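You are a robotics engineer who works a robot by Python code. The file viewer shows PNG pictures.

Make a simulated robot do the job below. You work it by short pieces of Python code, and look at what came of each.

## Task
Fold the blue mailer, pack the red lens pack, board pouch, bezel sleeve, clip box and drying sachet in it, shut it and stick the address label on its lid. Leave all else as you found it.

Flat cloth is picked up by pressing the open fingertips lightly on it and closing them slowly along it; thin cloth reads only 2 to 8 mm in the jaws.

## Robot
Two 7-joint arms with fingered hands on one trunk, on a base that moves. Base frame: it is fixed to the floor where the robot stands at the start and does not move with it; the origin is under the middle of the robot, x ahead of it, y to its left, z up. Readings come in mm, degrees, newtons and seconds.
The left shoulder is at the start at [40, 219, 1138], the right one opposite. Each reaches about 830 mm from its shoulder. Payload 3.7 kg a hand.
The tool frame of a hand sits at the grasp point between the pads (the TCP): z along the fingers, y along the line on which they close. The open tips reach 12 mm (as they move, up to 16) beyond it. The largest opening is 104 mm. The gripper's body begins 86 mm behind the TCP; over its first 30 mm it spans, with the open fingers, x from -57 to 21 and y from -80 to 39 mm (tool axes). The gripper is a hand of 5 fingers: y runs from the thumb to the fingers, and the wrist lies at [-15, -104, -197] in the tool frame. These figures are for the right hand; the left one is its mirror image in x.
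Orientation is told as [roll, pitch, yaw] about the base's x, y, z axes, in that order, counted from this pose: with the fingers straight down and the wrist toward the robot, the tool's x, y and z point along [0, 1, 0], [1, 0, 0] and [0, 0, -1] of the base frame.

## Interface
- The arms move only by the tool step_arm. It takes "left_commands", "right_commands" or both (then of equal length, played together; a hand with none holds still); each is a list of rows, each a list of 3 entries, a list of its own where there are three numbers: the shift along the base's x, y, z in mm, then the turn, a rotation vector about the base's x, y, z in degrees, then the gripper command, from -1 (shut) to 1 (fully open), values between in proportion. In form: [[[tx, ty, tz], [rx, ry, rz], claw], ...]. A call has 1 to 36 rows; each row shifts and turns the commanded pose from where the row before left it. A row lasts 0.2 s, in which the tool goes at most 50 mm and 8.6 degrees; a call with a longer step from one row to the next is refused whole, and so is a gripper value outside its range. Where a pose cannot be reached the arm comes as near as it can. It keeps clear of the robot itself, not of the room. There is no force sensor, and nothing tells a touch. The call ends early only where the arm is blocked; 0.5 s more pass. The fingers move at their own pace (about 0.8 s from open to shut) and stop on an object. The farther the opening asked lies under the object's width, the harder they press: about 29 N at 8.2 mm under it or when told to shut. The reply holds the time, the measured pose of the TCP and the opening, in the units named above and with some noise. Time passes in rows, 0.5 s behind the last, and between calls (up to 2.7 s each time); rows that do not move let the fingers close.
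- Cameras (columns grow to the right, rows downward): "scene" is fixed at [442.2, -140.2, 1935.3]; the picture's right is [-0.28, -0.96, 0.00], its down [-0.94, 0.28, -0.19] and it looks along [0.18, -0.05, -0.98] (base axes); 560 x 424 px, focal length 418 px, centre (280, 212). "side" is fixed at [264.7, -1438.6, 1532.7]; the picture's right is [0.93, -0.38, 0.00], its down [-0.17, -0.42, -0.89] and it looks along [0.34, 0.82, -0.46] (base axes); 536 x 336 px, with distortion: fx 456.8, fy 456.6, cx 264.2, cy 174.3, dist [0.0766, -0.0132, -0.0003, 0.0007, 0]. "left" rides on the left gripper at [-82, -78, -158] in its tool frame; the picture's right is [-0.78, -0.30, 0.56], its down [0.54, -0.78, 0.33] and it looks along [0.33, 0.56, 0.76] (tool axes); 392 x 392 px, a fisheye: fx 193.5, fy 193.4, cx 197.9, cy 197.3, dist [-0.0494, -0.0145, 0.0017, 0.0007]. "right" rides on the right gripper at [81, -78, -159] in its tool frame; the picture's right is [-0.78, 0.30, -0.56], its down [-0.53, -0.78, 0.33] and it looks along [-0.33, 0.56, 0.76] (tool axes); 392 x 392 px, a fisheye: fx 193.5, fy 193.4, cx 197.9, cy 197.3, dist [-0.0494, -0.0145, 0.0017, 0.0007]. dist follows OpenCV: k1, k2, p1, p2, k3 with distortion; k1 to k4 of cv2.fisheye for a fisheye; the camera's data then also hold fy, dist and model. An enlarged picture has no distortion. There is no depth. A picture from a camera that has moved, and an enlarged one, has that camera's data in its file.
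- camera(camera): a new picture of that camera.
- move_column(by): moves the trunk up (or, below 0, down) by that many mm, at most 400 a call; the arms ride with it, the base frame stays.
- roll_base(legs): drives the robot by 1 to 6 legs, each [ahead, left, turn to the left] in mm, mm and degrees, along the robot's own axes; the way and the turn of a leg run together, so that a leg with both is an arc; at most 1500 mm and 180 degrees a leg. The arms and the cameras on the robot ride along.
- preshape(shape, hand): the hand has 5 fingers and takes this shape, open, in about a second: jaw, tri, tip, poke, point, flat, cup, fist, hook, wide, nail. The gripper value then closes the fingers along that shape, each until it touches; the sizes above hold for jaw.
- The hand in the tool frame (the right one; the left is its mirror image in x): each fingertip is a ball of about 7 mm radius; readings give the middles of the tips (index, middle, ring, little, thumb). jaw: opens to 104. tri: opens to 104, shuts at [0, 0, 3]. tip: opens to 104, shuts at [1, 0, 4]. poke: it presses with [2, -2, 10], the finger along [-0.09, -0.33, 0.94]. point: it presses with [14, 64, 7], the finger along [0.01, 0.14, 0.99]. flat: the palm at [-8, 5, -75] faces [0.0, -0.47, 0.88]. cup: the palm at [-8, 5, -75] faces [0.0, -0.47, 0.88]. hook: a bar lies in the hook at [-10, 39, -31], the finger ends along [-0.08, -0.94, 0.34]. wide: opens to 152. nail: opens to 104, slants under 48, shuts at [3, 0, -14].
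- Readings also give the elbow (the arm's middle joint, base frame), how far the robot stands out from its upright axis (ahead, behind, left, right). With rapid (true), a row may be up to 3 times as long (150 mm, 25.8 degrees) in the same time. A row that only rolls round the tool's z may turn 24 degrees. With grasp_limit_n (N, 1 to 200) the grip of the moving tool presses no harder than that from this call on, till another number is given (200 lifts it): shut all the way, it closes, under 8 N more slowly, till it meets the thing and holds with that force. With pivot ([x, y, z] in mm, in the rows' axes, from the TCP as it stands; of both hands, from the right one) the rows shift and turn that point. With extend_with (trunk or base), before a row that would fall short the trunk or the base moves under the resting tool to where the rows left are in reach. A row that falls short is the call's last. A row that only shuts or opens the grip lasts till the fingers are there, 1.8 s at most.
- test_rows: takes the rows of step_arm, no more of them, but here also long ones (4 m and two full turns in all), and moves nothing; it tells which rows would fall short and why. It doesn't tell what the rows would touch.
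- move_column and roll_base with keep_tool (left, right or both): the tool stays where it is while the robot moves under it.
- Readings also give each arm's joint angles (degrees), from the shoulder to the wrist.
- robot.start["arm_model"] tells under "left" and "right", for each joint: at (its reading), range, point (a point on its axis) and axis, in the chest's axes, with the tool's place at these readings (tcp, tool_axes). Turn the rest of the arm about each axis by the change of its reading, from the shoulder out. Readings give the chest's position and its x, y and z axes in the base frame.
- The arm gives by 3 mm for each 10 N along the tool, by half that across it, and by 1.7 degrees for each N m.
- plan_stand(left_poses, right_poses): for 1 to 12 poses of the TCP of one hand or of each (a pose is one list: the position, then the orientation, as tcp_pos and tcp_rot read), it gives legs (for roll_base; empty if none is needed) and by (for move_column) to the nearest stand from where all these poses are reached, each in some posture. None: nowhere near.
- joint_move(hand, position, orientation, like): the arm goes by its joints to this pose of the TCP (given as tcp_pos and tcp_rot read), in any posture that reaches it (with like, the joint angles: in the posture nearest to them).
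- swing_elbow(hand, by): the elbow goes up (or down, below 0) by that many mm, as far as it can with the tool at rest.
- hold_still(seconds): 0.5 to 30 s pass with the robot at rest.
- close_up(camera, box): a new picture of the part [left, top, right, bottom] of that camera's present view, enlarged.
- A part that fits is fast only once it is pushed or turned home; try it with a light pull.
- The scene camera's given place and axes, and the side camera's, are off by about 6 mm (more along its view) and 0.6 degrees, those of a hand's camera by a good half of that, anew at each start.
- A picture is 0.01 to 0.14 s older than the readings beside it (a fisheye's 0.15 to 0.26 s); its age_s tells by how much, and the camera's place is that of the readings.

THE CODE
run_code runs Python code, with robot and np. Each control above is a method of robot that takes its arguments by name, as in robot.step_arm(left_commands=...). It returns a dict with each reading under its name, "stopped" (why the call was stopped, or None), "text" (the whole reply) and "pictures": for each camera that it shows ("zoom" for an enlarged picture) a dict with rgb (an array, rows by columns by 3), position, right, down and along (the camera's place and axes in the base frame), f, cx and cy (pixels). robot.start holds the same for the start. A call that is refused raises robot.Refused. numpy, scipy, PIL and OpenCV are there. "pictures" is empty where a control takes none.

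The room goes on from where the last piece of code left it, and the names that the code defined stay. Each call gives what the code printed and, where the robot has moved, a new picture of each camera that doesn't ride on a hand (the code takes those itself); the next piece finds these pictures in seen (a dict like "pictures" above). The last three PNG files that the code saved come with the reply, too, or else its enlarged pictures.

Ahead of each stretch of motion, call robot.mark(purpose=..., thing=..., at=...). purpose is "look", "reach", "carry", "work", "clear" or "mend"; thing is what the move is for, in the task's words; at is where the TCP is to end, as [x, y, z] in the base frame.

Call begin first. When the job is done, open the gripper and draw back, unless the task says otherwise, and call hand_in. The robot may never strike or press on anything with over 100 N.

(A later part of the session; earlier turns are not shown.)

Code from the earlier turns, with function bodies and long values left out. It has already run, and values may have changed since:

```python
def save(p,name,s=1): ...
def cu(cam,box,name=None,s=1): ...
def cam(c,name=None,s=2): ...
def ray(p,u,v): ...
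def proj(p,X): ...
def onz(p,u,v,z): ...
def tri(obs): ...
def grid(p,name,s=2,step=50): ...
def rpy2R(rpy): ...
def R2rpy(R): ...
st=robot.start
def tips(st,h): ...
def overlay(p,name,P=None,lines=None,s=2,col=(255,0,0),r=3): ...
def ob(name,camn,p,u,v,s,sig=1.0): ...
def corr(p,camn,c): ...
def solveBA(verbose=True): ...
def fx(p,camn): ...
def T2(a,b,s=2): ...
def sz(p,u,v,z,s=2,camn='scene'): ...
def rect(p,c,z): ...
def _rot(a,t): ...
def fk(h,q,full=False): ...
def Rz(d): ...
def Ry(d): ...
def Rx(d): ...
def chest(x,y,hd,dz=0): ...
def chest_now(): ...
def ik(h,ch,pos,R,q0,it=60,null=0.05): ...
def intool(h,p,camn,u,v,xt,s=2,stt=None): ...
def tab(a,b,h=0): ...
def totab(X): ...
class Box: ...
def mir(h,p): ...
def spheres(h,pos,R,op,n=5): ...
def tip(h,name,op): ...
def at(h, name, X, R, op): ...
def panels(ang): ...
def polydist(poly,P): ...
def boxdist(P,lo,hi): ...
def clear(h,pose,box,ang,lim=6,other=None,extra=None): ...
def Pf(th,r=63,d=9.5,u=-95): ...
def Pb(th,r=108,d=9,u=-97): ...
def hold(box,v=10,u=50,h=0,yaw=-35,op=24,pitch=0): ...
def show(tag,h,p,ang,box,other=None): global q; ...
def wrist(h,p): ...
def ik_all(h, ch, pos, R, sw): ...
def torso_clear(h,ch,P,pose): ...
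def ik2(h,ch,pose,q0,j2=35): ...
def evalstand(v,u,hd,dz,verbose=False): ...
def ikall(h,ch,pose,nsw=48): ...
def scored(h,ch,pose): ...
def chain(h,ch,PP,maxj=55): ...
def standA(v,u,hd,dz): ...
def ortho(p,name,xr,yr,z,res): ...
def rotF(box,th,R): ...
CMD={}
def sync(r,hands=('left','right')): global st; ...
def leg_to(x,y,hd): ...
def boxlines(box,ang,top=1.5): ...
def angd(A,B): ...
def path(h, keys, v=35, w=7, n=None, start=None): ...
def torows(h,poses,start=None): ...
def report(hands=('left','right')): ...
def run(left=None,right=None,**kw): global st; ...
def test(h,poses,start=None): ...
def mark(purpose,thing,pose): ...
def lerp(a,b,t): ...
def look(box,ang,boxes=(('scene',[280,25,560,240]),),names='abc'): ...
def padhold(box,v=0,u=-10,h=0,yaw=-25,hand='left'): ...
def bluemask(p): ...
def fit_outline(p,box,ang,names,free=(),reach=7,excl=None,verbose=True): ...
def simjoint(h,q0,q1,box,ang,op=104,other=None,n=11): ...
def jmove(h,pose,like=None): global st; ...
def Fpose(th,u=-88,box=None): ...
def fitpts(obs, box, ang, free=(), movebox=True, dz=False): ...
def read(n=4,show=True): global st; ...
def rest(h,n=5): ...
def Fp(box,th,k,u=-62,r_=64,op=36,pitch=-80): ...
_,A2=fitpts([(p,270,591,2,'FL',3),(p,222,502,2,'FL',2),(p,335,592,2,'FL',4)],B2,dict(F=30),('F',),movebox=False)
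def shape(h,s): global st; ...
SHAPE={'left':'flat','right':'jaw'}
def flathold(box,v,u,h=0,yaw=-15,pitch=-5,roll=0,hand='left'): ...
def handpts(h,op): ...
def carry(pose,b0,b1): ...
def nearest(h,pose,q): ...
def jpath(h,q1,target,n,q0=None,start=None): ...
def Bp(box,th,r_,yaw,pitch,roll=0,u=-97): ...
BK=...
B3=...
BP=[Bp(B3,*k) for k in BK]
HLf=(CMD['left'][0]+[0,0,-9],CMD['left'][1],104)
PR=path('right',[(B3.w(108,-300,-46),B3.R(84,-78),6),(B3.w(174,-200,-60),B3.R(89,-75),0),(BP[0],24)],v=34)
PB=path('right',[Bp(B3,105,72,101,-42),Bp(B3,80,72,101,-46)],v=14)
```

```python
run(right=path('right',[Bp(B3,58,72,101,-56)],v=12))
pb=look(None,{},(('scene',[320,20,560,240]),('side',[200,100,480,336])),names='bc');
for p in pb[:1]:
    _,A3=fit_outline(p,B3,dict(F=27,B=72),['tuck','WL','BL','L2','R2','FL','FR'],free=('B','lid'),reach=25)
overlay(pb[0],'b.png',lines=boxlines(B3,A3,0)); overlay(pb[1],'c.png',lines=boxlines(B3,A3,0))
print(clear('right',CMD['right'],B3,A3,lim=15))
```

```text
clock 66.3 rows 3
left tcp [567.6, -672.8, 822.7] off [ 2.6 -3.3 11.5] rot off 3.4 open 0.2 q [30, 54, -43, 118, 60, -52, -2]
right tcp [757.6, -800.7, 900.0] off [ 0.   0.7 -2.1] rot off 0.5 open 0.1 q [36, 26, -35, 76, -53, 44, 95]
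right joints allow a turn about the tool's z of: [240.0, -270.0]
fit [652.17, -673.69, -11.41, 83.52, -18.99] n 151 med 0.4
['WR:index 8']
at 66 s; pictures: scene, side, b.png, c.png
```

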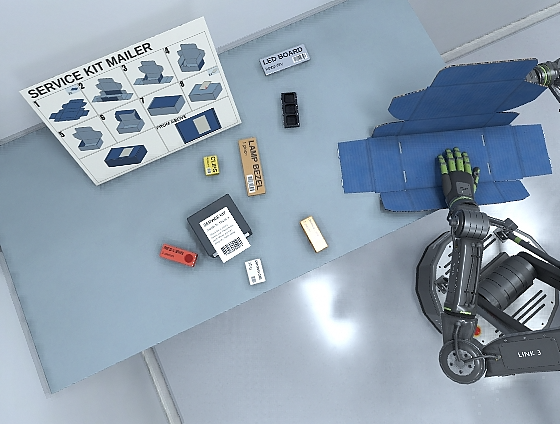

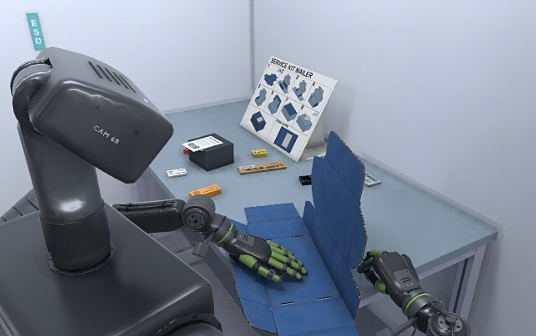

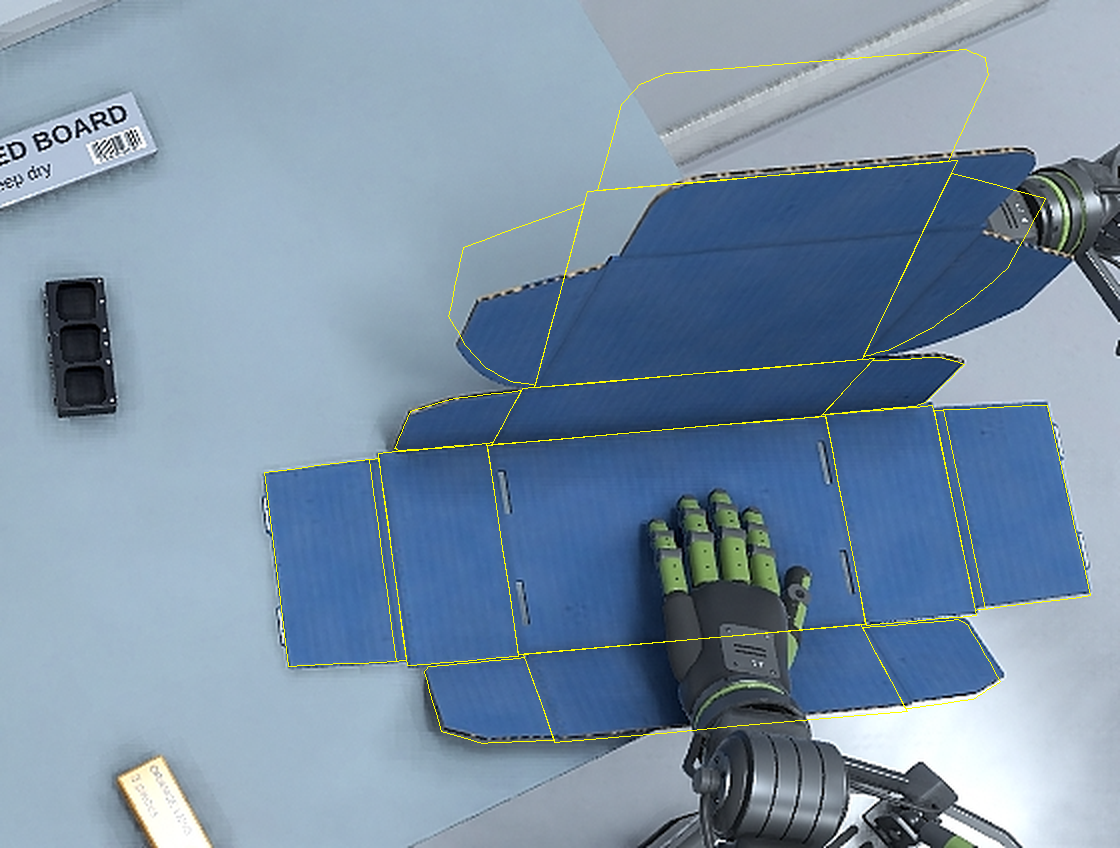

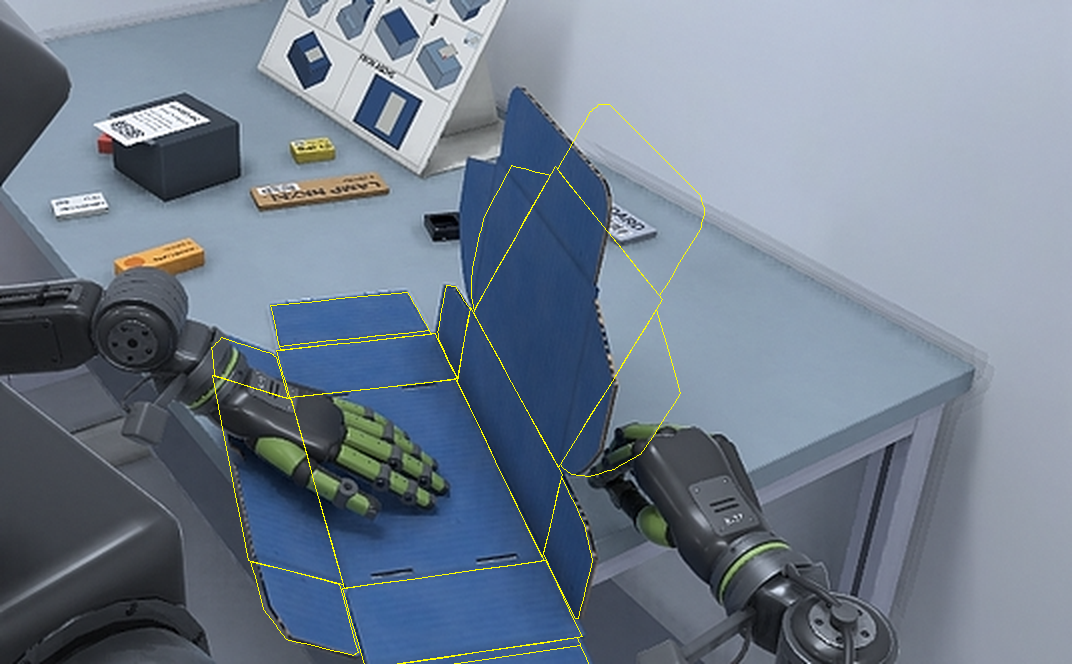

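```python
B3=Box([651.7,-673.9,850.9],-11.6); A3=dict(F=27,B=83.5)
SHAPE['left']='jaw'
def beakhold(box,v,u,h=0,yaw=0,pitch=0,op=6,hand='left'): return (box.w(v,u,14+h),box.R(yaw,pitch),op)
HL=beakhold(B3,22,48,yaw=-8,op=8)
print('hold',clear('left',HL,B3,dict(F=134,B=83.5),lim=16))
def Pe(al,wall,s,r_=54,h=34,d=9,lean=0):
    # wall +1 back, -1 front; s +1 left, -1 right
    a=np.radians(al); return np.array([wall*(77+lean-r_*np.sin(a)+d*np.cos(a)),s*(118.5+r_*np.cos(a)+d*np.sin(a)),h])
EK=[(-8,100,-48),(20,100,-48),(50,98,-46),(80,92,-44),(105,72,-40),(125,54,-38),(140,42,-36)]
EB=[at('right','index',B3.w(Pe(a,1,-1,lean=4)),B3.R(y,p),0) for a,y,p in EK]
for k,p in zip(EK,EB): print('BR',k[0],clear('right',p,B3,dict(A3,BR=max(k[0],0)),other=HL,lim=8))
A4=dict(A3,BR=90)
def Fq(box,th,yaw,pitch,u=-45,r_=64,tipn='middle',d=11): return at('right',tipn,box.w(Pf(th,r_,d=d,u=u)),box.R(yaw,pitch),0)
FK=[(5,55,-80),(25,55,-76),(50,52,-66),(75,48,-54),(100,44,-44),(120,42,-36),(133,42,-30)]
FQ=[Fq(B3,*k) for k in FK]
for k,p in zip(FK,FQ): print('F',k[0],B3.l(wrist('right',p)).round(),clear('right',p,B3,dict(A4,F=max(k[0],27)),other=HL,lim=8))
ch=chest_now()
print(chain('right',ch,EB)[0],chain('right',ch,FQ)[0],chain('left',ch,[HL])[0])
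```

```text
hold ['base:middle 3', 'F:thumb 8', 'B:middle 11', 'table:middle 6', 'frame:middle 6']
BR -8 ['BR:index 2']
BR 20 ['BR:index 0']
BR 50 ['BR:index 0']
BR 80 ['BR:middle -1']
BR 105 ['BR:middle -3']
BR 125 ['BR:middle -4']
BR 140 ['BR:middle -5']
F 5 [-263. -225.  -81.] ['F:ring -0', 'FR:little 6']
F 25 [-264. -229.  -43.] ['F:middle -9', 'FR:little -2']
F 50 [-264. -228.   21.] ['F:ring -9']
F 75 [-254. -217.   86.] ['F:ring -9']
F 100 [-232. -200.  131.] ['F:ring -7']
F 120 [-206. -187.  157.] ['F:ring -4', 'OTHER middle-cam 20']
F 133 [-185. -180.  171.] ['F:ring -2', 'OTHER palm1-cam 15']
24.218345129392446 20.141339385153586 53.84373853841663
at 66 s; pictures: none, as the robot has not moved
```

```python
_hp=handpts
def spheres(h,pos,R,op,n=5):
    N=[];P=[];Rr=[]; D=_hp(h,op)
    for k,c in D.items():
        for (a,ra),(b,rb) in zip(c[:-1],c[1:]):
            for t in np.linspace(0,1,n+1): N.append(k); P.append(a+(b-a)*t); Rr.append(ra+(rb-ra)*t)
    if SHAPE[h]=='jaw':
        k=1-op/104
        for nm,s0,s1,sg in (('index',-15,42,1),('middle',17,48,1),('ring',8,45,1),('little',-25,25,1),('thumb',-15,30,-1)):
            a=np.radians(s0+(s1-s0)*k); d=np.array([0,-sg*np.sin(a),np.cos(a)]); do=np.array([0,sg*np.cos(a),np.sin(a)])
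            for x in (-3,3): N.append(nm+'N'); P.append(D[nm][-1][0]+6*d+7*do+[x,0,0]); Rr.append(1.0)
    return np.array(N),pos+np.array(P)@R.T,np.array(Rr)
GROUP=dict(F=['F','FL','FR'],B=['B','BL','BR','lid','WL','WR','tuck'],R=['R','R1','R2'],L=['L','L1','L2'],lid=['lid','WL','WR','tuck'],R1=['R1','R2'],L1=['L1','L2'])
def pushangle(h,pose,box,ang,key,lo=0,hi=178):
    # coming from large angles, the angle at which the panel meets the hand
    N,P,r_=spheres(h,*pose); Pl=box.l(P)
    for a in np.arange(hi,lo,-1.0):
        PN=panels(dict(ang,**{key:a}))
        for g in GROUP.get(key,[key]):
            d=polydist(PN[g],Pl)-r_
            if d.min()<0: return a,g+':'+N[d.argmin()],Pl[d.argmin()].round()
    return None
HL=beakhold(B3,22,50,yaw=-24,op=8)
print('hold',clear('left',HL,B3,dict(F=134,B=83.5),lim=16))
EK=[(-10,100,-48),(20,100,-48),(50,98,-46),(78,90,-44),(100,70,-40),(118,52,-38),(132,40,-36)]
EB=[at('right','index',B3.w(Pe(a,1,-1,lean=4)),B3.R(y,p),0) for a,y,p in EK]
for k,p in zip(EK,EB): print('BR',k[0],pushangle('right',p,B3,A3,'BR',hi=160),clear('right',p,B3,dict(A3,BR=160),other=HL,lim=8))
def Fq(box,th,yaw,pitch,roll,u=-48,r_=64,d=10): return at('right','middle',box.w(Pf(th,r_,d=d,u=u)),box.R(yaw,pitch,roll),0)
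FK=[(0,50,-80,0),(22,50,-76,0),(48,46,-68,-5),(75,42,-58,-12),(100,38,-48,-16),(118,38,-40,-16),(130,38,-34,-16)]
FQ=[Fq(B3,*k) for k in FK]
for k,p in zip(FK,FQ): print('F',k[0],B3.l(wrist('right',p)).round(),pushangle('right',p,B3,A4,'F',hi=k[0]+45),clear('right',p,B3,dict(A4,F=k[0]+20),other=HL,lim=8))
print(chain('right',ch,EB)[0],chain('right',ch,FQ)[0],chain('left',ch,[HL])[0])
```

```text
hold ['base:middleN -0', 'F:thumb 9', 'B:ring 9', 'lid:ring 14', 'table:middleN 3', 'frame:middleN 3']
BR -10 None []
BR 20 (np.float64(19.0), 'BR:index', array([  70., -182.,   48.])) []
BR 50 (np.float64(50.0), 'BR:indexN', array([  41., -153.,   29.])) []
BR 78 (np.float64(79.0), 'BR:indexN', array([  27., -131.,   28.])) []
BR 100 (np.float64(101.0), 'BR:middle', array([  44., -120.,   53.])) []
BR 118 (np.float64(119.0), 'BR:middle', array([  45., -108.,   53.])) []
BR 132 (np.float64(135.0), 'BR:middle', array([ 50., -99.,  52.])) []
F 0 [-278. -217.  -86.] (np.float64(22.0), 'F:ring', array([-151.,  -89.,   18.])) ['F:ring -4', 'FR:little 4']
F 22 [-280. -221.  -46.] (np.float64(39.0), 'F:ring', array([-146.,  -84.,   42.])) ['F:ring 4']
F 48 [-295. -202.   12.] (np.float64(60.0), 'F:littleN', array([-108.,  -76.,   50.])) ['F:littleN 7']
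F 75 [-297. -171.   68.] (np.float64(82.0), 'F:littleN', array([-88., -77.,  71.])) []
F 100 [-280. -142.  111.] (np.float64(104.0), 'F:ringN', array([-63., -63.,  65.])) []
F 118 [-253. -137.  137.] (np.float64(120.0), 'F:ringN', array([-43., -63.,  61.])) []
F 130 [-233. -131.  153.] (np.float64(131.0), 'F:middleN', array([-36., -49.,  47.])) ['OTHER palm1-cam 29']
22.817076155897315 9.573335424565972 61.604784445432585
at 66 s; pictures: none, as the robot has not moved
```

```python
EK=[(-10,100,-48,'index',54),(20,100,-48,'index',54),(50,98,-46,'index',56),(78,88,-44,'middle',48),(100,66,-42,'middle',53),(120,48,-40,'middle',55),(138,34,-38,'middle',55)]
EB=[at('right',n,B3.w(Pe(a,1,-1,lean=4,r_=r_,d=10 if n=='middle' else 9)),B3.R(y,p),0) for a,y,p,n,r_ in EK]
for k,p in zip(EK,EB): print('BR',k[0],pushangle('right',p,B3,A3,'BR',hi=160),clear('right',p,B3,dict(A3,BR=160),other=HL,lim=8))
SHAPE['left']='flat'
c=CMD['left']; Lup=(B3.w(-58,25,52),B3.R(-20,-2),104)
PL=path('left',[((c[0]+[0,0,26],c[1],104),14),Lup],v=25)
print([clear('left',p,B3,A3,lim=4) for p in PL])
PR=path('right',[(B3.w(112,-150,42),B3.R(100,-52),0),EB[0]],v=16)
print([clear('right',p,B3,A3,lim=4) for p in PR])
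SHAPE['left']='jaw'; print(clear('left',Lup,B3,A3,lim=12))
test('right',PR+path('right',EB[1:],start=EB[0],v=12))
```

```text
BR -10 None []
BR 20 (np.float64(19.0), 'BR:index', array([  70., -182.,   48.])) []
BR 50 (np.float64(50.0), 'BR:indexN', array([  40., -154.,   29.])) []
BR 78 (np.float64(81.0), 'BR:indexN', array([  16., -130.,   28.])) []
BR 100 (np.float64(103.0), 'BR:indexN', array([  12., -105.,   28.])) []
BR 120 (np.float64(122.0), 'BR:indexN', array([ 18., -81.,  28.])) []
BR 138 (np.float64(140.0), 'BR:middle', array([ 41., -82.,  53.])) []
[['base:middle -7', 'table:middle -4', 'frame:middle -4'], [], [], [], [], []]
[[], [], [], [], ['BR:index 3']]
[]
every row is in reach
right fingertips at the last pose, as now bent (base frame): [[661.0, -748.0, 882.0], [668.0, -764.0, 883.0], [672.0, -782.0, 885.0], [672.0, -798.0, 896.0], [661.0, -757.0, 885.0]]
at 66 s; pictures: scene, side
```

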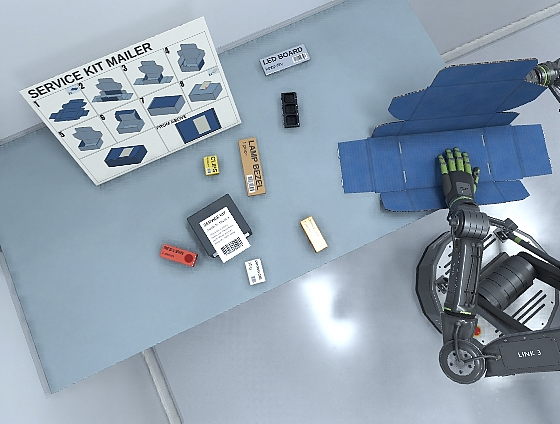

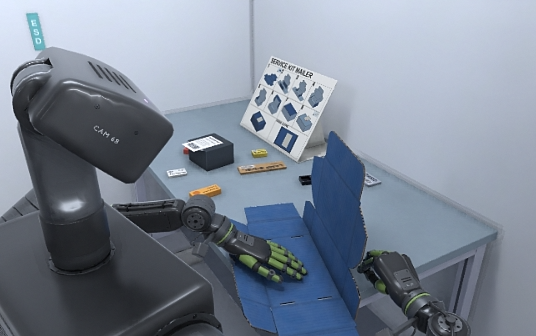

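```python
mark('reach','blue mailer rear right ear',EB[0])
run(left=PL,right=PR)
mark('reach','blue mailer base',HL)
shape('left','jaw')
HLp=beakhold(B3,22,50,h=-8,yaw=-24,op=8)
PL=path('left',[((B3.w(-30,33,50),B3.R(-21,-1),45),14),((B3.w(16,48,30),B3.R(-24),8),18),(beakhold(B3,22,50,h=3,yaw=-24,op=8),10),(HLp,5)])
print([clear('left',p,B3,A3,lim=8) for p in PL])
run(left=PL)
print(st['left_fingertips'],B3.l(tips(st,'left')))
pb=look(B3,A3,(('scene',[320,20,560,240]),('side',[200,100,480,336])));
```

```text
clock 68.5 rows 6
left tcp [600.4, -637.4, 903.7] off [0.5 0.3 0.8] rot off 0.4 open 0.2 q [48, 50, -42, 109, 75, -71, -9]
right tcp [721.6, -869.6, 883.1] off [ 1.1 -1.3  0.7] rot off 0.2 open 0.1 q [28, 41, -37, 94, -55, 38, 103]
left joints allow a turn about the tool's z of: [170.0, -160.0]
right joints allow a turn about the tool's z of: [30.0, -270.0]
None [[-6.1, 60.1, 2.2], [10.9, 62.9, 3.8], [28.1, 64.5, -1.3], [45.0, 59.9, -20.8], [-11.3, -51.6, 3.9]] 100.2
[[], [], [], [], [], [], ['base:middleN 1', 'table:middleN 4', 'frame:middleN 4'], ['base:thumbN -2', 'table:middleN -2', 'frame:middleN -2'], ['base:middle -5', 'table:middleN -5', 'frame:middleN -5']]
clock 71.7 rows 9
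left tcp [683.3, -627.7, 863.7] off [-0.   1.6  6.8] rot off 0.4 open 10.0 q [54, 36, -47, 84, 74, -71, -24]
right tcp [720.7, -868.6, 881.8] off [ 0.2 -0.3 -0.6] rot off 0.2 open 0.1 q [28, 41, -37, 93, -55, 38, 103]
left joints allow a turn about the tool's z of: [80.0, -110.0]
[[-6.9, 6.2, 2.0], [11.6, 9.3, 2.4], [28.0, 12.2, 0.4], [43.5, 13.9, -12.2], [-1.5, -8.0, 0.9]] [[24.6 42.8 10.8]
 [34.9 58.5 10.5]
 [44.1 72.3 12.5]
 [51.8 85.8 25.2]
 [13.7 53.5 11.9]]
at 72 s; pictures: scene, side, a.png, b.png
```

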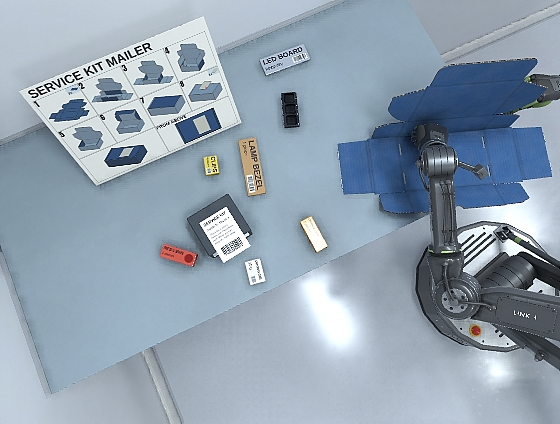

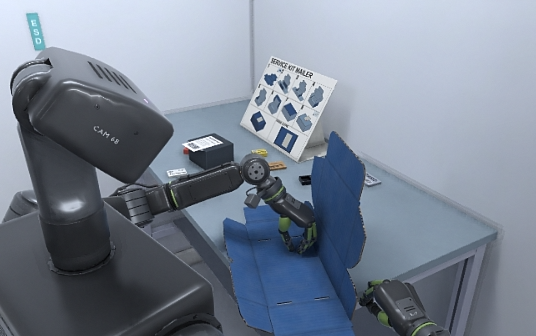

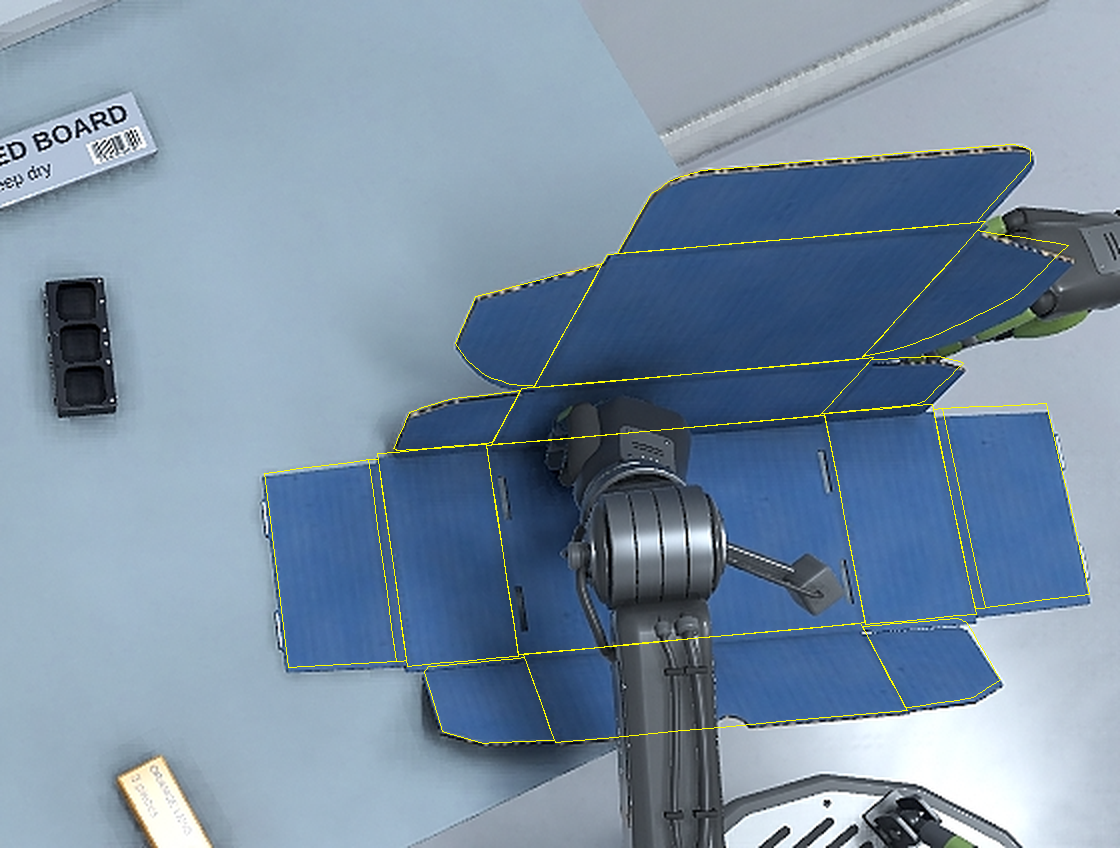

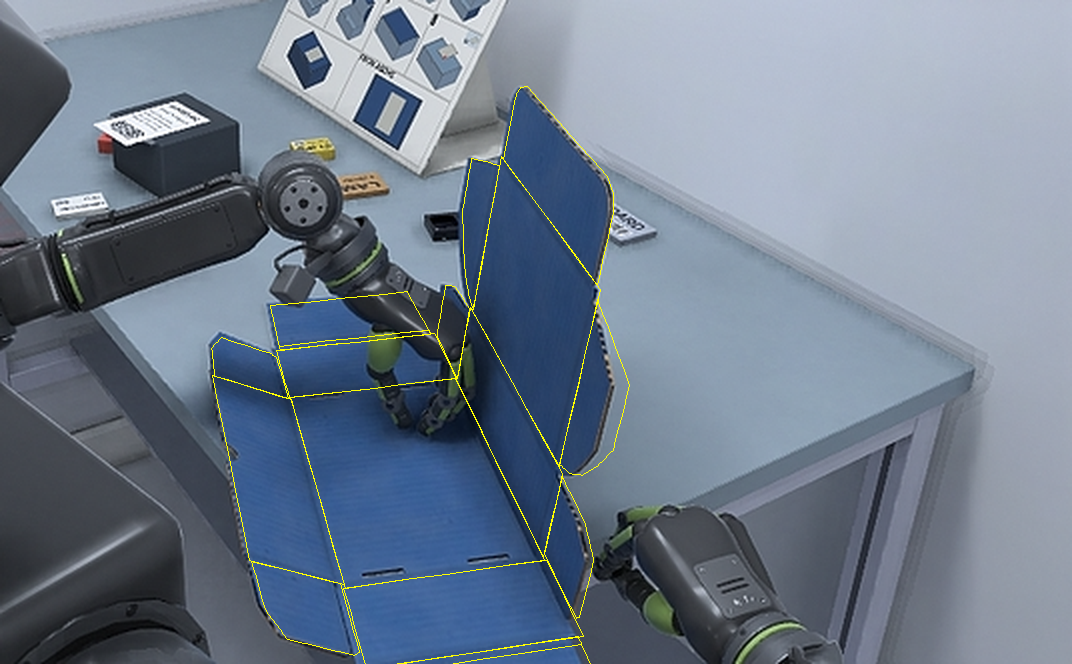

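```python
B3,A3=fit_outline(pb[0],B3,dict(A3,WR=8),['tuck','WL','BL','L2','R2','FL','FR','R','L'],free=('B','F'),reach=6)
overlay(pb[0],'a.png',lines=boxlines(B3,A3,0))
ln=34/np.tan(np.radians(A3['B']))
EB=[at('right',n,B3.w(Pe(a,1,-1,lean=ln,r_=r_,d=10 if n=='middle' else 9)),B3.R(y,p),0) for a,y,p,n,r_ in EK]
mark('work','blue mailer rear right ear',EB[-1])
PR=path('right',EB[1:],v=14)
run(right=PR+[PR[-1]])
pb=look(B3,dict(A3,BR=140),(('scene',[400,70,560,190]),('side',[250,200,430,336])),names='bc');
```

```text
fit [646.84, -671.34, -12.01, 83.24, 30.7] n 186 med 0.27
clock 76.3 rows 16
left tcp [684.7, -629.6, 863.9] off [ 1.4 -0.3  7. ] rot off 0.8 open 7.1 q [55, 36, -48, 84, 74, -70, -24]
right tcp [654.7, -753.6, 884.8] off [0.9 0.7 1.1] rot off 0.2 open 0.1 q [46, 10, -80, 109, -27, -94, 77]
right joints allow a turn about the tool's z of: [50.0, -110.0]
at 76 s; pictures: scene, side, a.png, b.png, c.png
```

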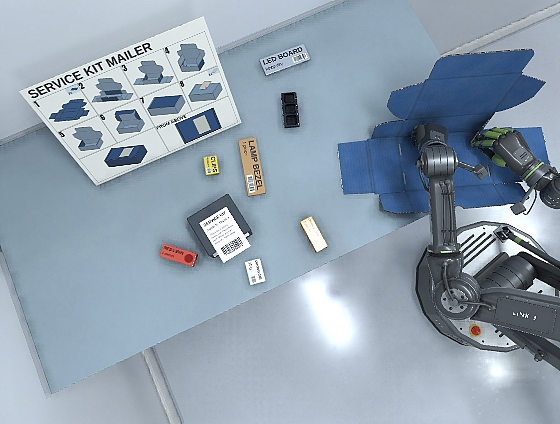

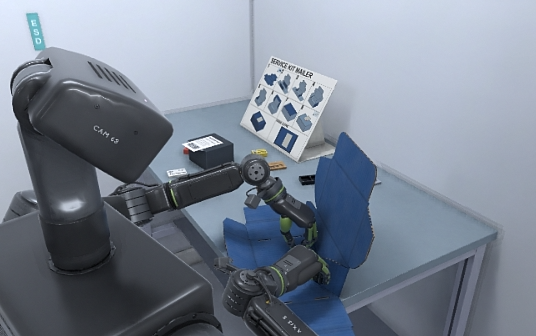

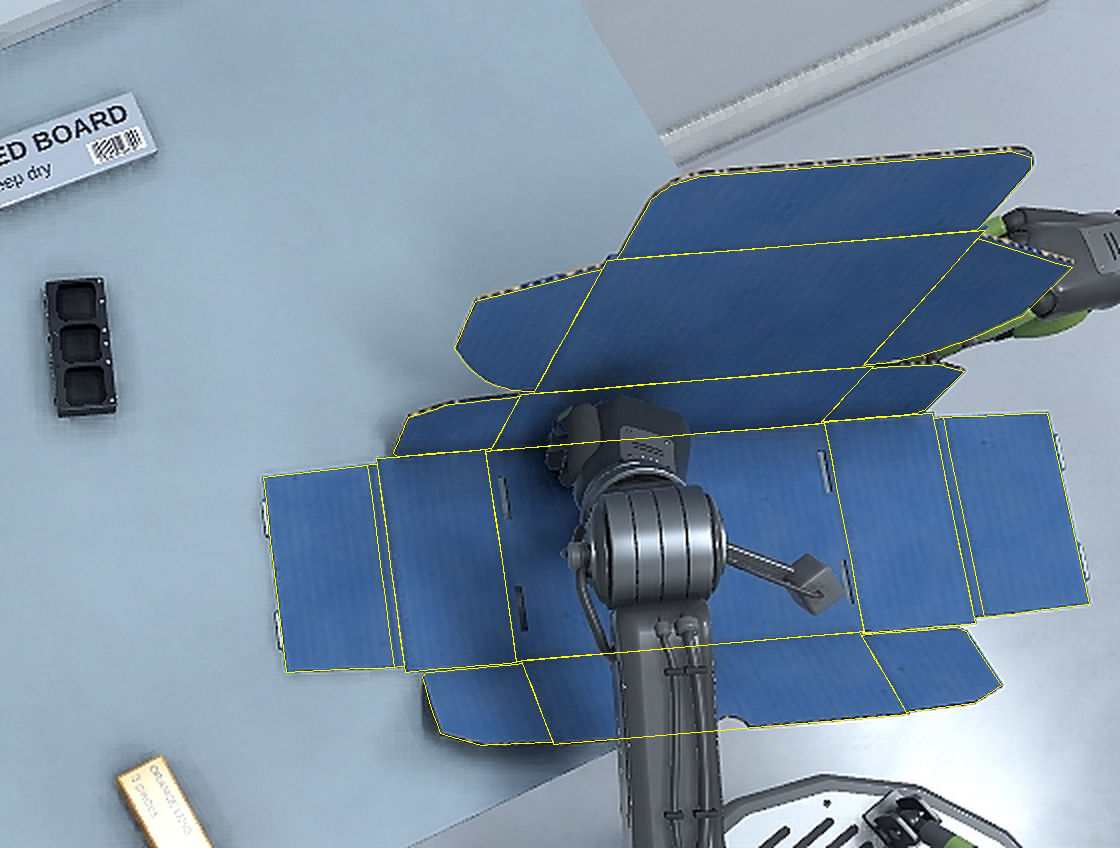

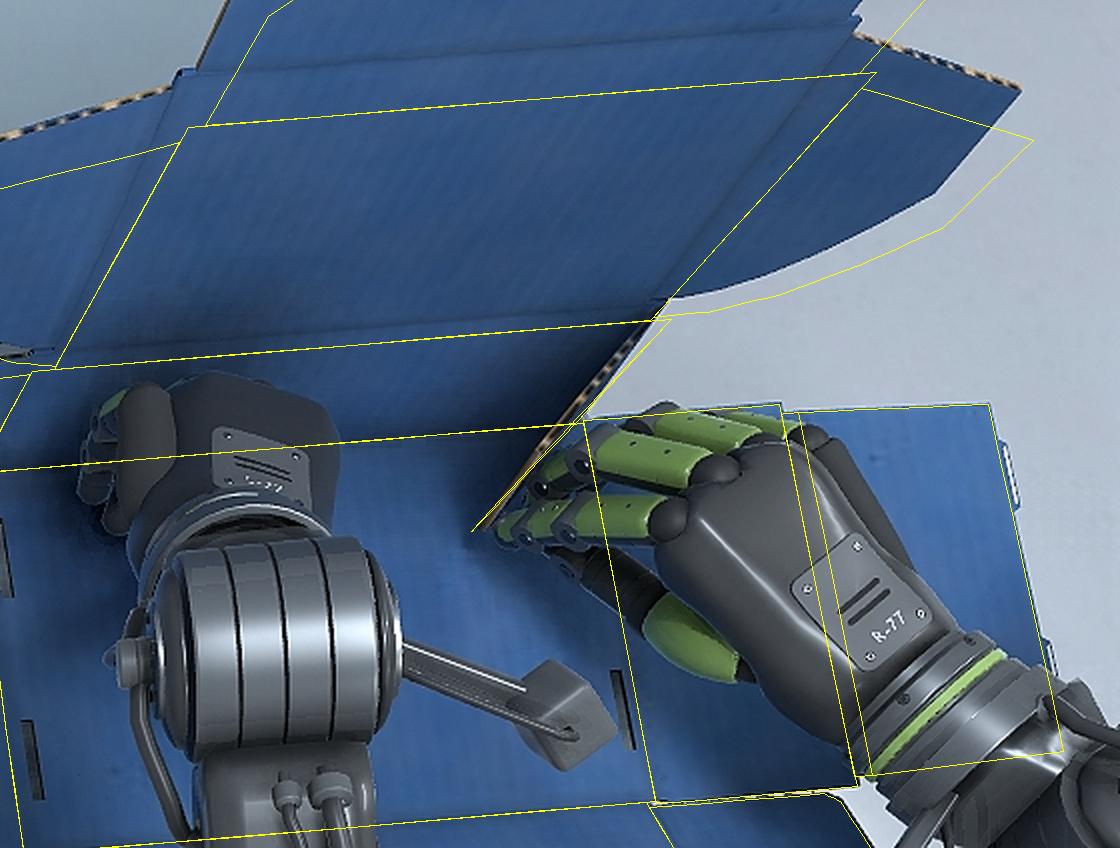

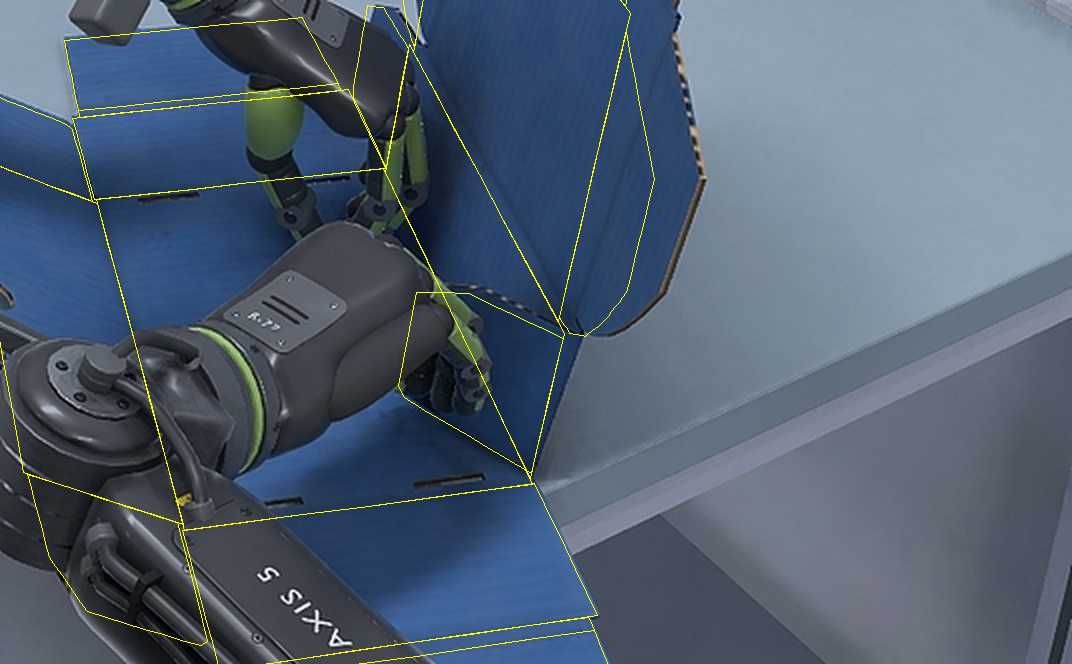

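```python
A4=dict(A3,BR=90)
def Ff(th,k,r_,op,u=-35,yaw=58): return at('right','thumb',B3.w(Pf(th,r_,u=u)),rotF(B3,k,B3.R(yaw,-78)),op)
FK=[(18,22,68,40),(35,30,66,36),(55,42,65,30),(80,56,64,26),(105,68,63,24),(122,76,62,26),(134,82,62,28)]
FQ=[Ff(*k) for k in FK]
def rng_ok(h,p,box,ang,key,lo,hi):
    N,P,r_=spheres(h,*p); Pl=box.l(P); ok=[]
    for a in np.arange(lo,hi):
        PN=panels(dict(ang,**{key:a}))
        if min((polydist(PN[g],Pl)-r_).min() for g in GROUP.get(key,[key]))>-0.3: ok.append(int(a))
    return (ok[0],ok[-1]) if ok else None
for k,p in zip(FK,FQ):
    rr=rng_ok('right',p,B3,A4,'F',k[0]-3,k[0]+35)
    print('F',k[0],B3.l(wrist('right',p)).round(),rr,clear('right',p,B3,dict(A4,F=rr[0]+1 if rr else k[0]),other=CMD['left'],lim=8))
c=CMD['right']
Fpre=(FQ[0][0]+Rz(B3.yaw)@[-30,-6,12],FQ[0][1],40)
PR=path('right',[((B3.w(-2,-112,42),B3.R(46,-40),0),18),(B3.w(-65,-105,85),B3.R(58,-52),20),(B3.w(-140,-62,95),rotF(B3,22,B3.R(62,-78)),40),(Fpre,22),(FQ[0],14)],v=32)
for p in PR: print(B3.l(p[0]).round(),clear('right',p,B3,A4,other=CMD['left'],lim=8))
test('right',PR+path('right',FQ[1:],start=FQ[0],v=14))
```

```text
F 18 [-249. -222.   17.] (24, 27) ['F:thumb 2', 'FR:palm2 1']
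F 35 [-240. -222.   48.] (39, 48) ['F:thumb 2', 'FR:palm2 1']
F 55 [-222. -223.   85.] (57, 73) ['F:thumb 2', 'FR:palm2 1']
F 80 [-187. -223.  120.] (80, 94) ['F:thumb 1', 'FR:palm2 2']
F 105 [-145. -224.  139.] (105, 120) ['F:thumb 1', 'FR:palm2 3']
F 122 [-115. -223.  143.] (122, 138) ['F:thumb 1', 'FR:palm2 5', 'BR:little -3']
F 134 [ -93. -223.  143.] (134, 168) ['F:thumb 1', 'FR:palm2 7', 'BR:palm2 -11']
[ 18. -97.  34.] ['BR:ring -9']
[   7. -108.   38.] ['BR:ring -4']
[  -8. -113.   45.] ['BR:middle -2']
[ -31. -112.   63.] ['BR:ringN 8']
[ -56. -107.   81.] []
[ -77. -101.   88.] []
[-99. -90.  91.] []
[-119.  -78.   94.] []
[-136.  -66.   95.] []
[-147.  -56.   90.] []
[-157.  -45.   70.] []
[-162.  -39.   51.] []
[-161.  -38.   43.] []
[-150.  -36.   37.] []
[-133.  -32.   35.] ['F:palm2 5', 'FR:palm2 -2']
every row is in reach
right fingertips at the last pose, as now bent (base frame): [[625.0, -693.0, 906.0], [626.0, -702.0, 892.0], [625.0, -715.0, 879.0], [626.0, -733.0, 873.0], [624.0, -701.0, 901.0]]
at 76 s; pictures: scene, side
```

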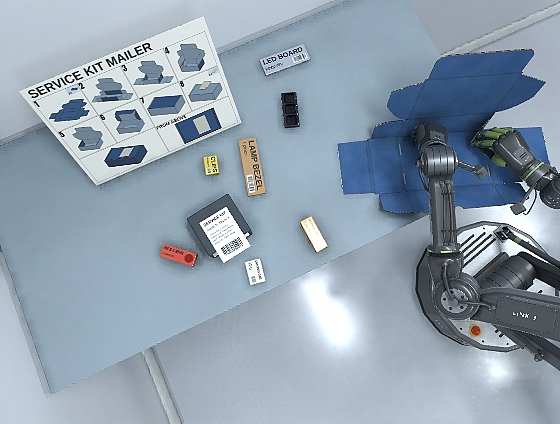

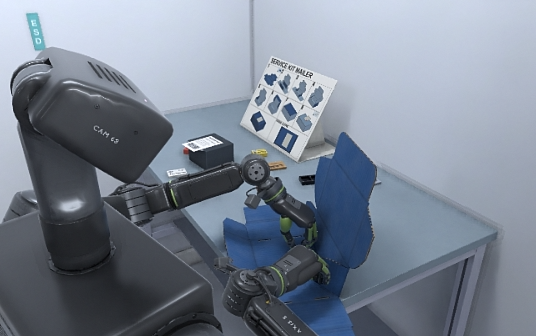

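```python
def mind(h,pose,box,ang,skip=(),only=None):
    N,P,r_=spheres(h,*pose,n=3); Pl=box.l(P); m=(1e9,None)
    for k,poly in panels(ang).items():
        if only and k not in only: continue
        d=polydist(poly,Pl)-r_
        for pn,hn in skip:
            if pn==k: d=np.where(np.char.startswith(N,hn),99,d)
        if d.min()<m[0]: m=(d.min(),k+':'+N[d.argmin()])
    return m
def hh(p,q):
    N,P,r_=spheres('right',*p,n=3); N2,P2,r2=spheres('left',*q,n=3)
    return (np.linalg.norm(P[:,None]-P2[None],axis=2)-r_[:,None]-r2[None]).min()
res=[]
for yaw in (40,46,52):
  for k in (62,70,78):
    for op in (24,34):
      for u in (-30,-42):
        p=Ff(134,k,62,op,u,yaw); d=mind('right',p,B3,dict(A4,F=134),skip=[('F','thumb')]); sc=scored('right',ch,p)[2]
        res.append((round(min(d[0],hh(p,CMD['left'])/3),1),yaw,k,op,u,d[1],round(hh(p,CMD['left'])),round(sc.max()) if len(sc) else -1))
for r_ in sorted(res,reverse=True)[:8]: print(r_)
```

```text
(np.float64(13.9), 40, 62, 34, -30, 'BR:little', 42, 24)
(np.float64(12.9), 40, 70, 34, -30, 'BR:little', 40, 27)
(np.float64(12.5), 46, 62, 34, -30, 'BR:little', 42, 29)
(np.float64(10.7), 46, 62, 24, -30, 'F:index', 49, 28)
(np.float64(10.6), 40, 62, 24, -30, 'F:index', 49, 23)
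(np.float64(10.2), 40, 70, 24, -30, 'F:index', 48, 26)
(np.float64(9.3), 40, 62, 24, -42, 'BR:little', 58, 25)
(np.float64(8.8), 40, 62, 34, -42, 'BR:little', 51, 25)
at 76 s; pictures: none, as the robot has not moved
```

```python
FK=[(17,22,68,40,-35,52),(35,30,66,38,-35,52),(55,40,65,34,-34,50),(80,50,64,32,-32,47),(105,57,63,30,-30,45),(122,61,62,30,-30,44),(134,64,62,30,-30,44)]
FQ=[Ff(*k) for k in FK]
Fpre=(FQ[0][0]+Rz(B3.yaw)@[-28,-6,12],FQ[0][1],40)
PR=path('right',[((B3.w(-4,-126,42),B3.R(48,-41),0),20),(B3.w(-65,-112,88),B3.R(57,-52),20),(B3.w(-140,-64,97),rotF(B3,22,B3.R(58,-78)),40),(Fpre,24),(FQ[0],14)],v=34)
print([clear('right',p,B3,A4,other=CMD['left'],lim=3) for p in PR])
r=robot.test_rows(right_commands=torows('right',PR+path('right',FQ[1:],start=FQ[0],v=14))); print(r['text'])
if 'every row' in r['text']:
    mark('reach','blue mailer front wall',FQ[0])
    run(right=PR)
    pb=look(B3,A4,(('scene',[330,80,560,254]),('side',[200,190,430,336]),('right',None)));
```

```text
[['BR:ring -8'], ['BR:middle -9'], ['BR:middle -3'], [], [], [], [], [], [], [], [], [], [], []]
every row is in reach
right fingertips at the last pose, as now bent (base frame): [[624.0, -687.0, 911.0], [628.0, -700.0, 901.0], [629.0, -716.0, 892.0], [630.0, -736.0, 892.0], [624.0, -696.0, 909.0]]
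clock 79.6 rows 14
left tcp [684.5, -629.5, 864.0] off [ 1.2 -0.2  7.1] rot off 0.7 open 7.2 q [55, 36, -48, 84, 74, -70, -24]
right tcp [509.3, -675.0, 884.2] off [-1.   0.5 -0.7] rot off 0.3 open 37.7 q [27, -1, -90, 97, -73, -80, 102]
right joints allow a turn about the tool's z of: [10.0, -160.0]
at 80 s; pictures: scene, side, a.png, b.png, c.png
```

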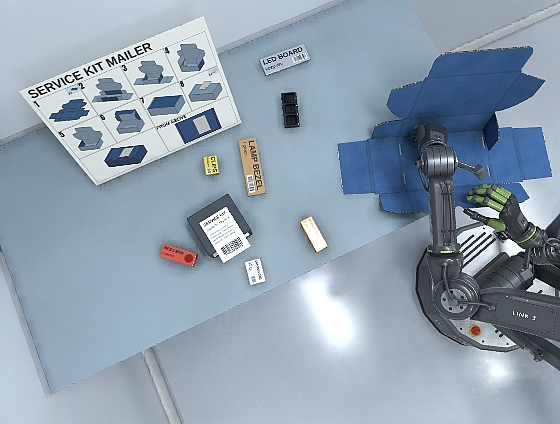

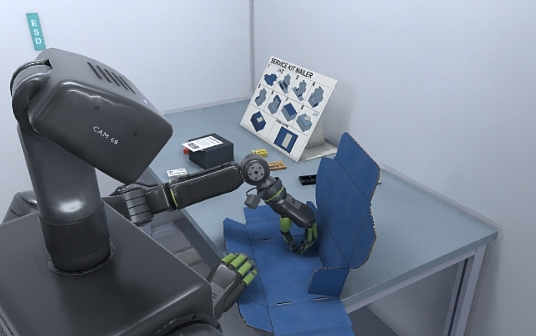

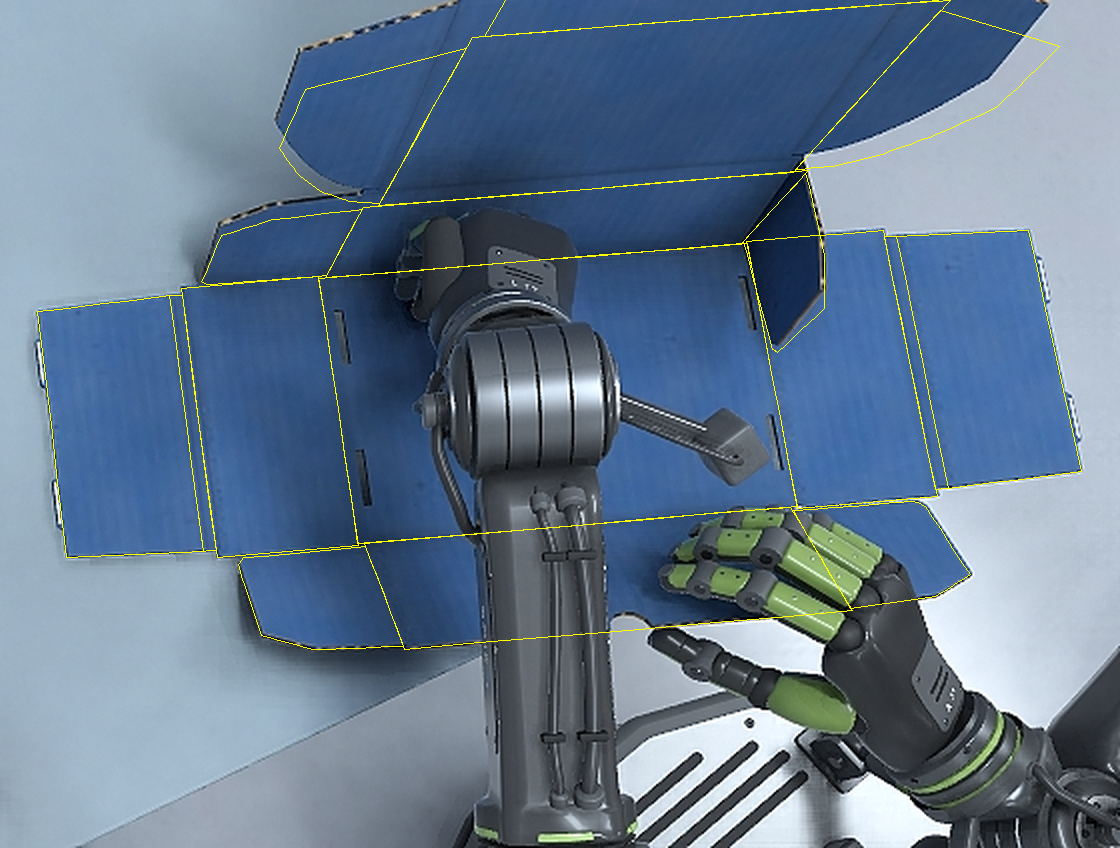

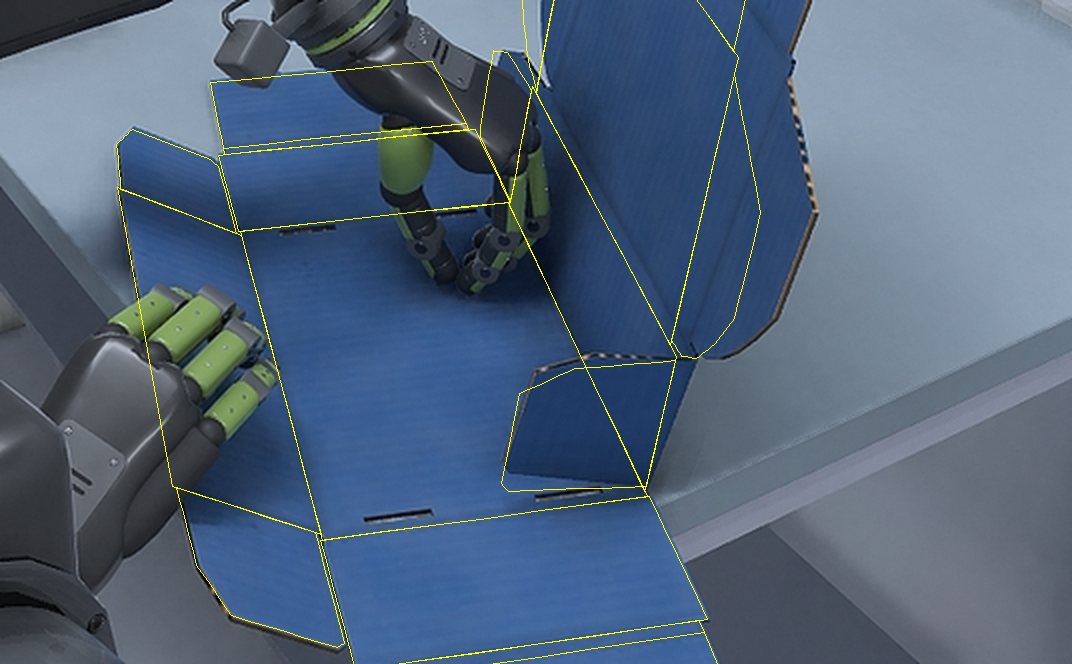

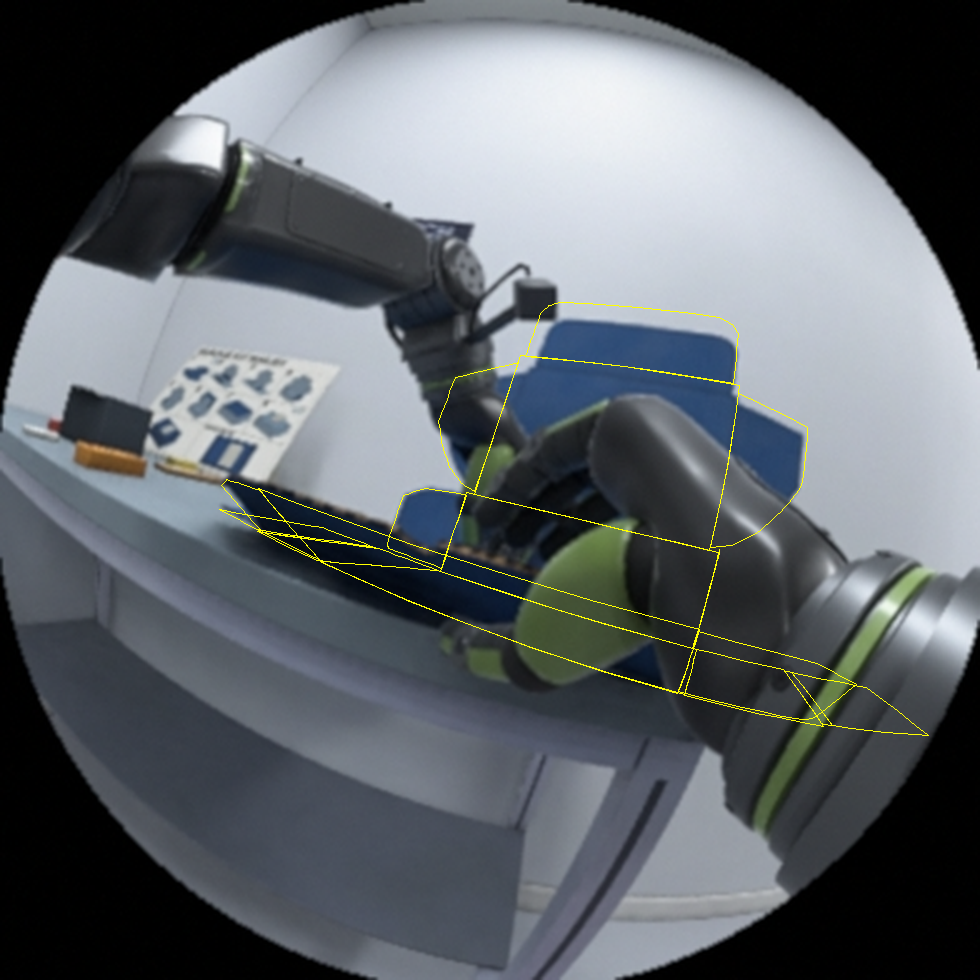

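```python
pt=fx(cu('scene',[330,30,560,230]),'scene')
_,A4=fit_outline(pt,B3,dict(A4,B=76),['tuck','WL','BL','L2','R2','FL','R','L'],free=('B','F'),reach=6)
mark('work','blue mailer front wall',FQ[-1])
PR=path('right',FQ[1:],v=13)
run(right=PR+[PR[-1]])
pt=fx(cu('scene',[330,30,560,230]),'scene')
_,A5=fit_outline(pt,B3,dict(A4,F=134),['tuck','WL','BL','L2','R2','FL','R','L'],free=('B','F'),reach=6)
pb=look(B3,A5,(('scene',[330,80,560,254]),('side',[200,190,430,336]),('left',None)));
```

```text
fit [646.91, -671.11, -12.04, 77.41, 32.86] n 171 med 0.28
clock 82.5 rows 12
left tcp [684.6, -630.4, 864.7] off [ 1.3 -1.1  7.8] rot off 1.0 open 7.2 q [55, 36, -48, 84, 74, -70, -24]
right tcp [620.5, -694.0, 912.0] off [-1.1  1.2  2.8] rot off 0.4 open 31.6 q [35, 1, -63, 109, -22, -85, 98]
right joints allow a turn about the tool's z of: [20.0, -260.0]
fit [648.83, -672.32, -11.08, 77.44, 59.77] n 175 med 0.48
at 83 s; pictures: scene, side, a.png, b.png, c.png
```

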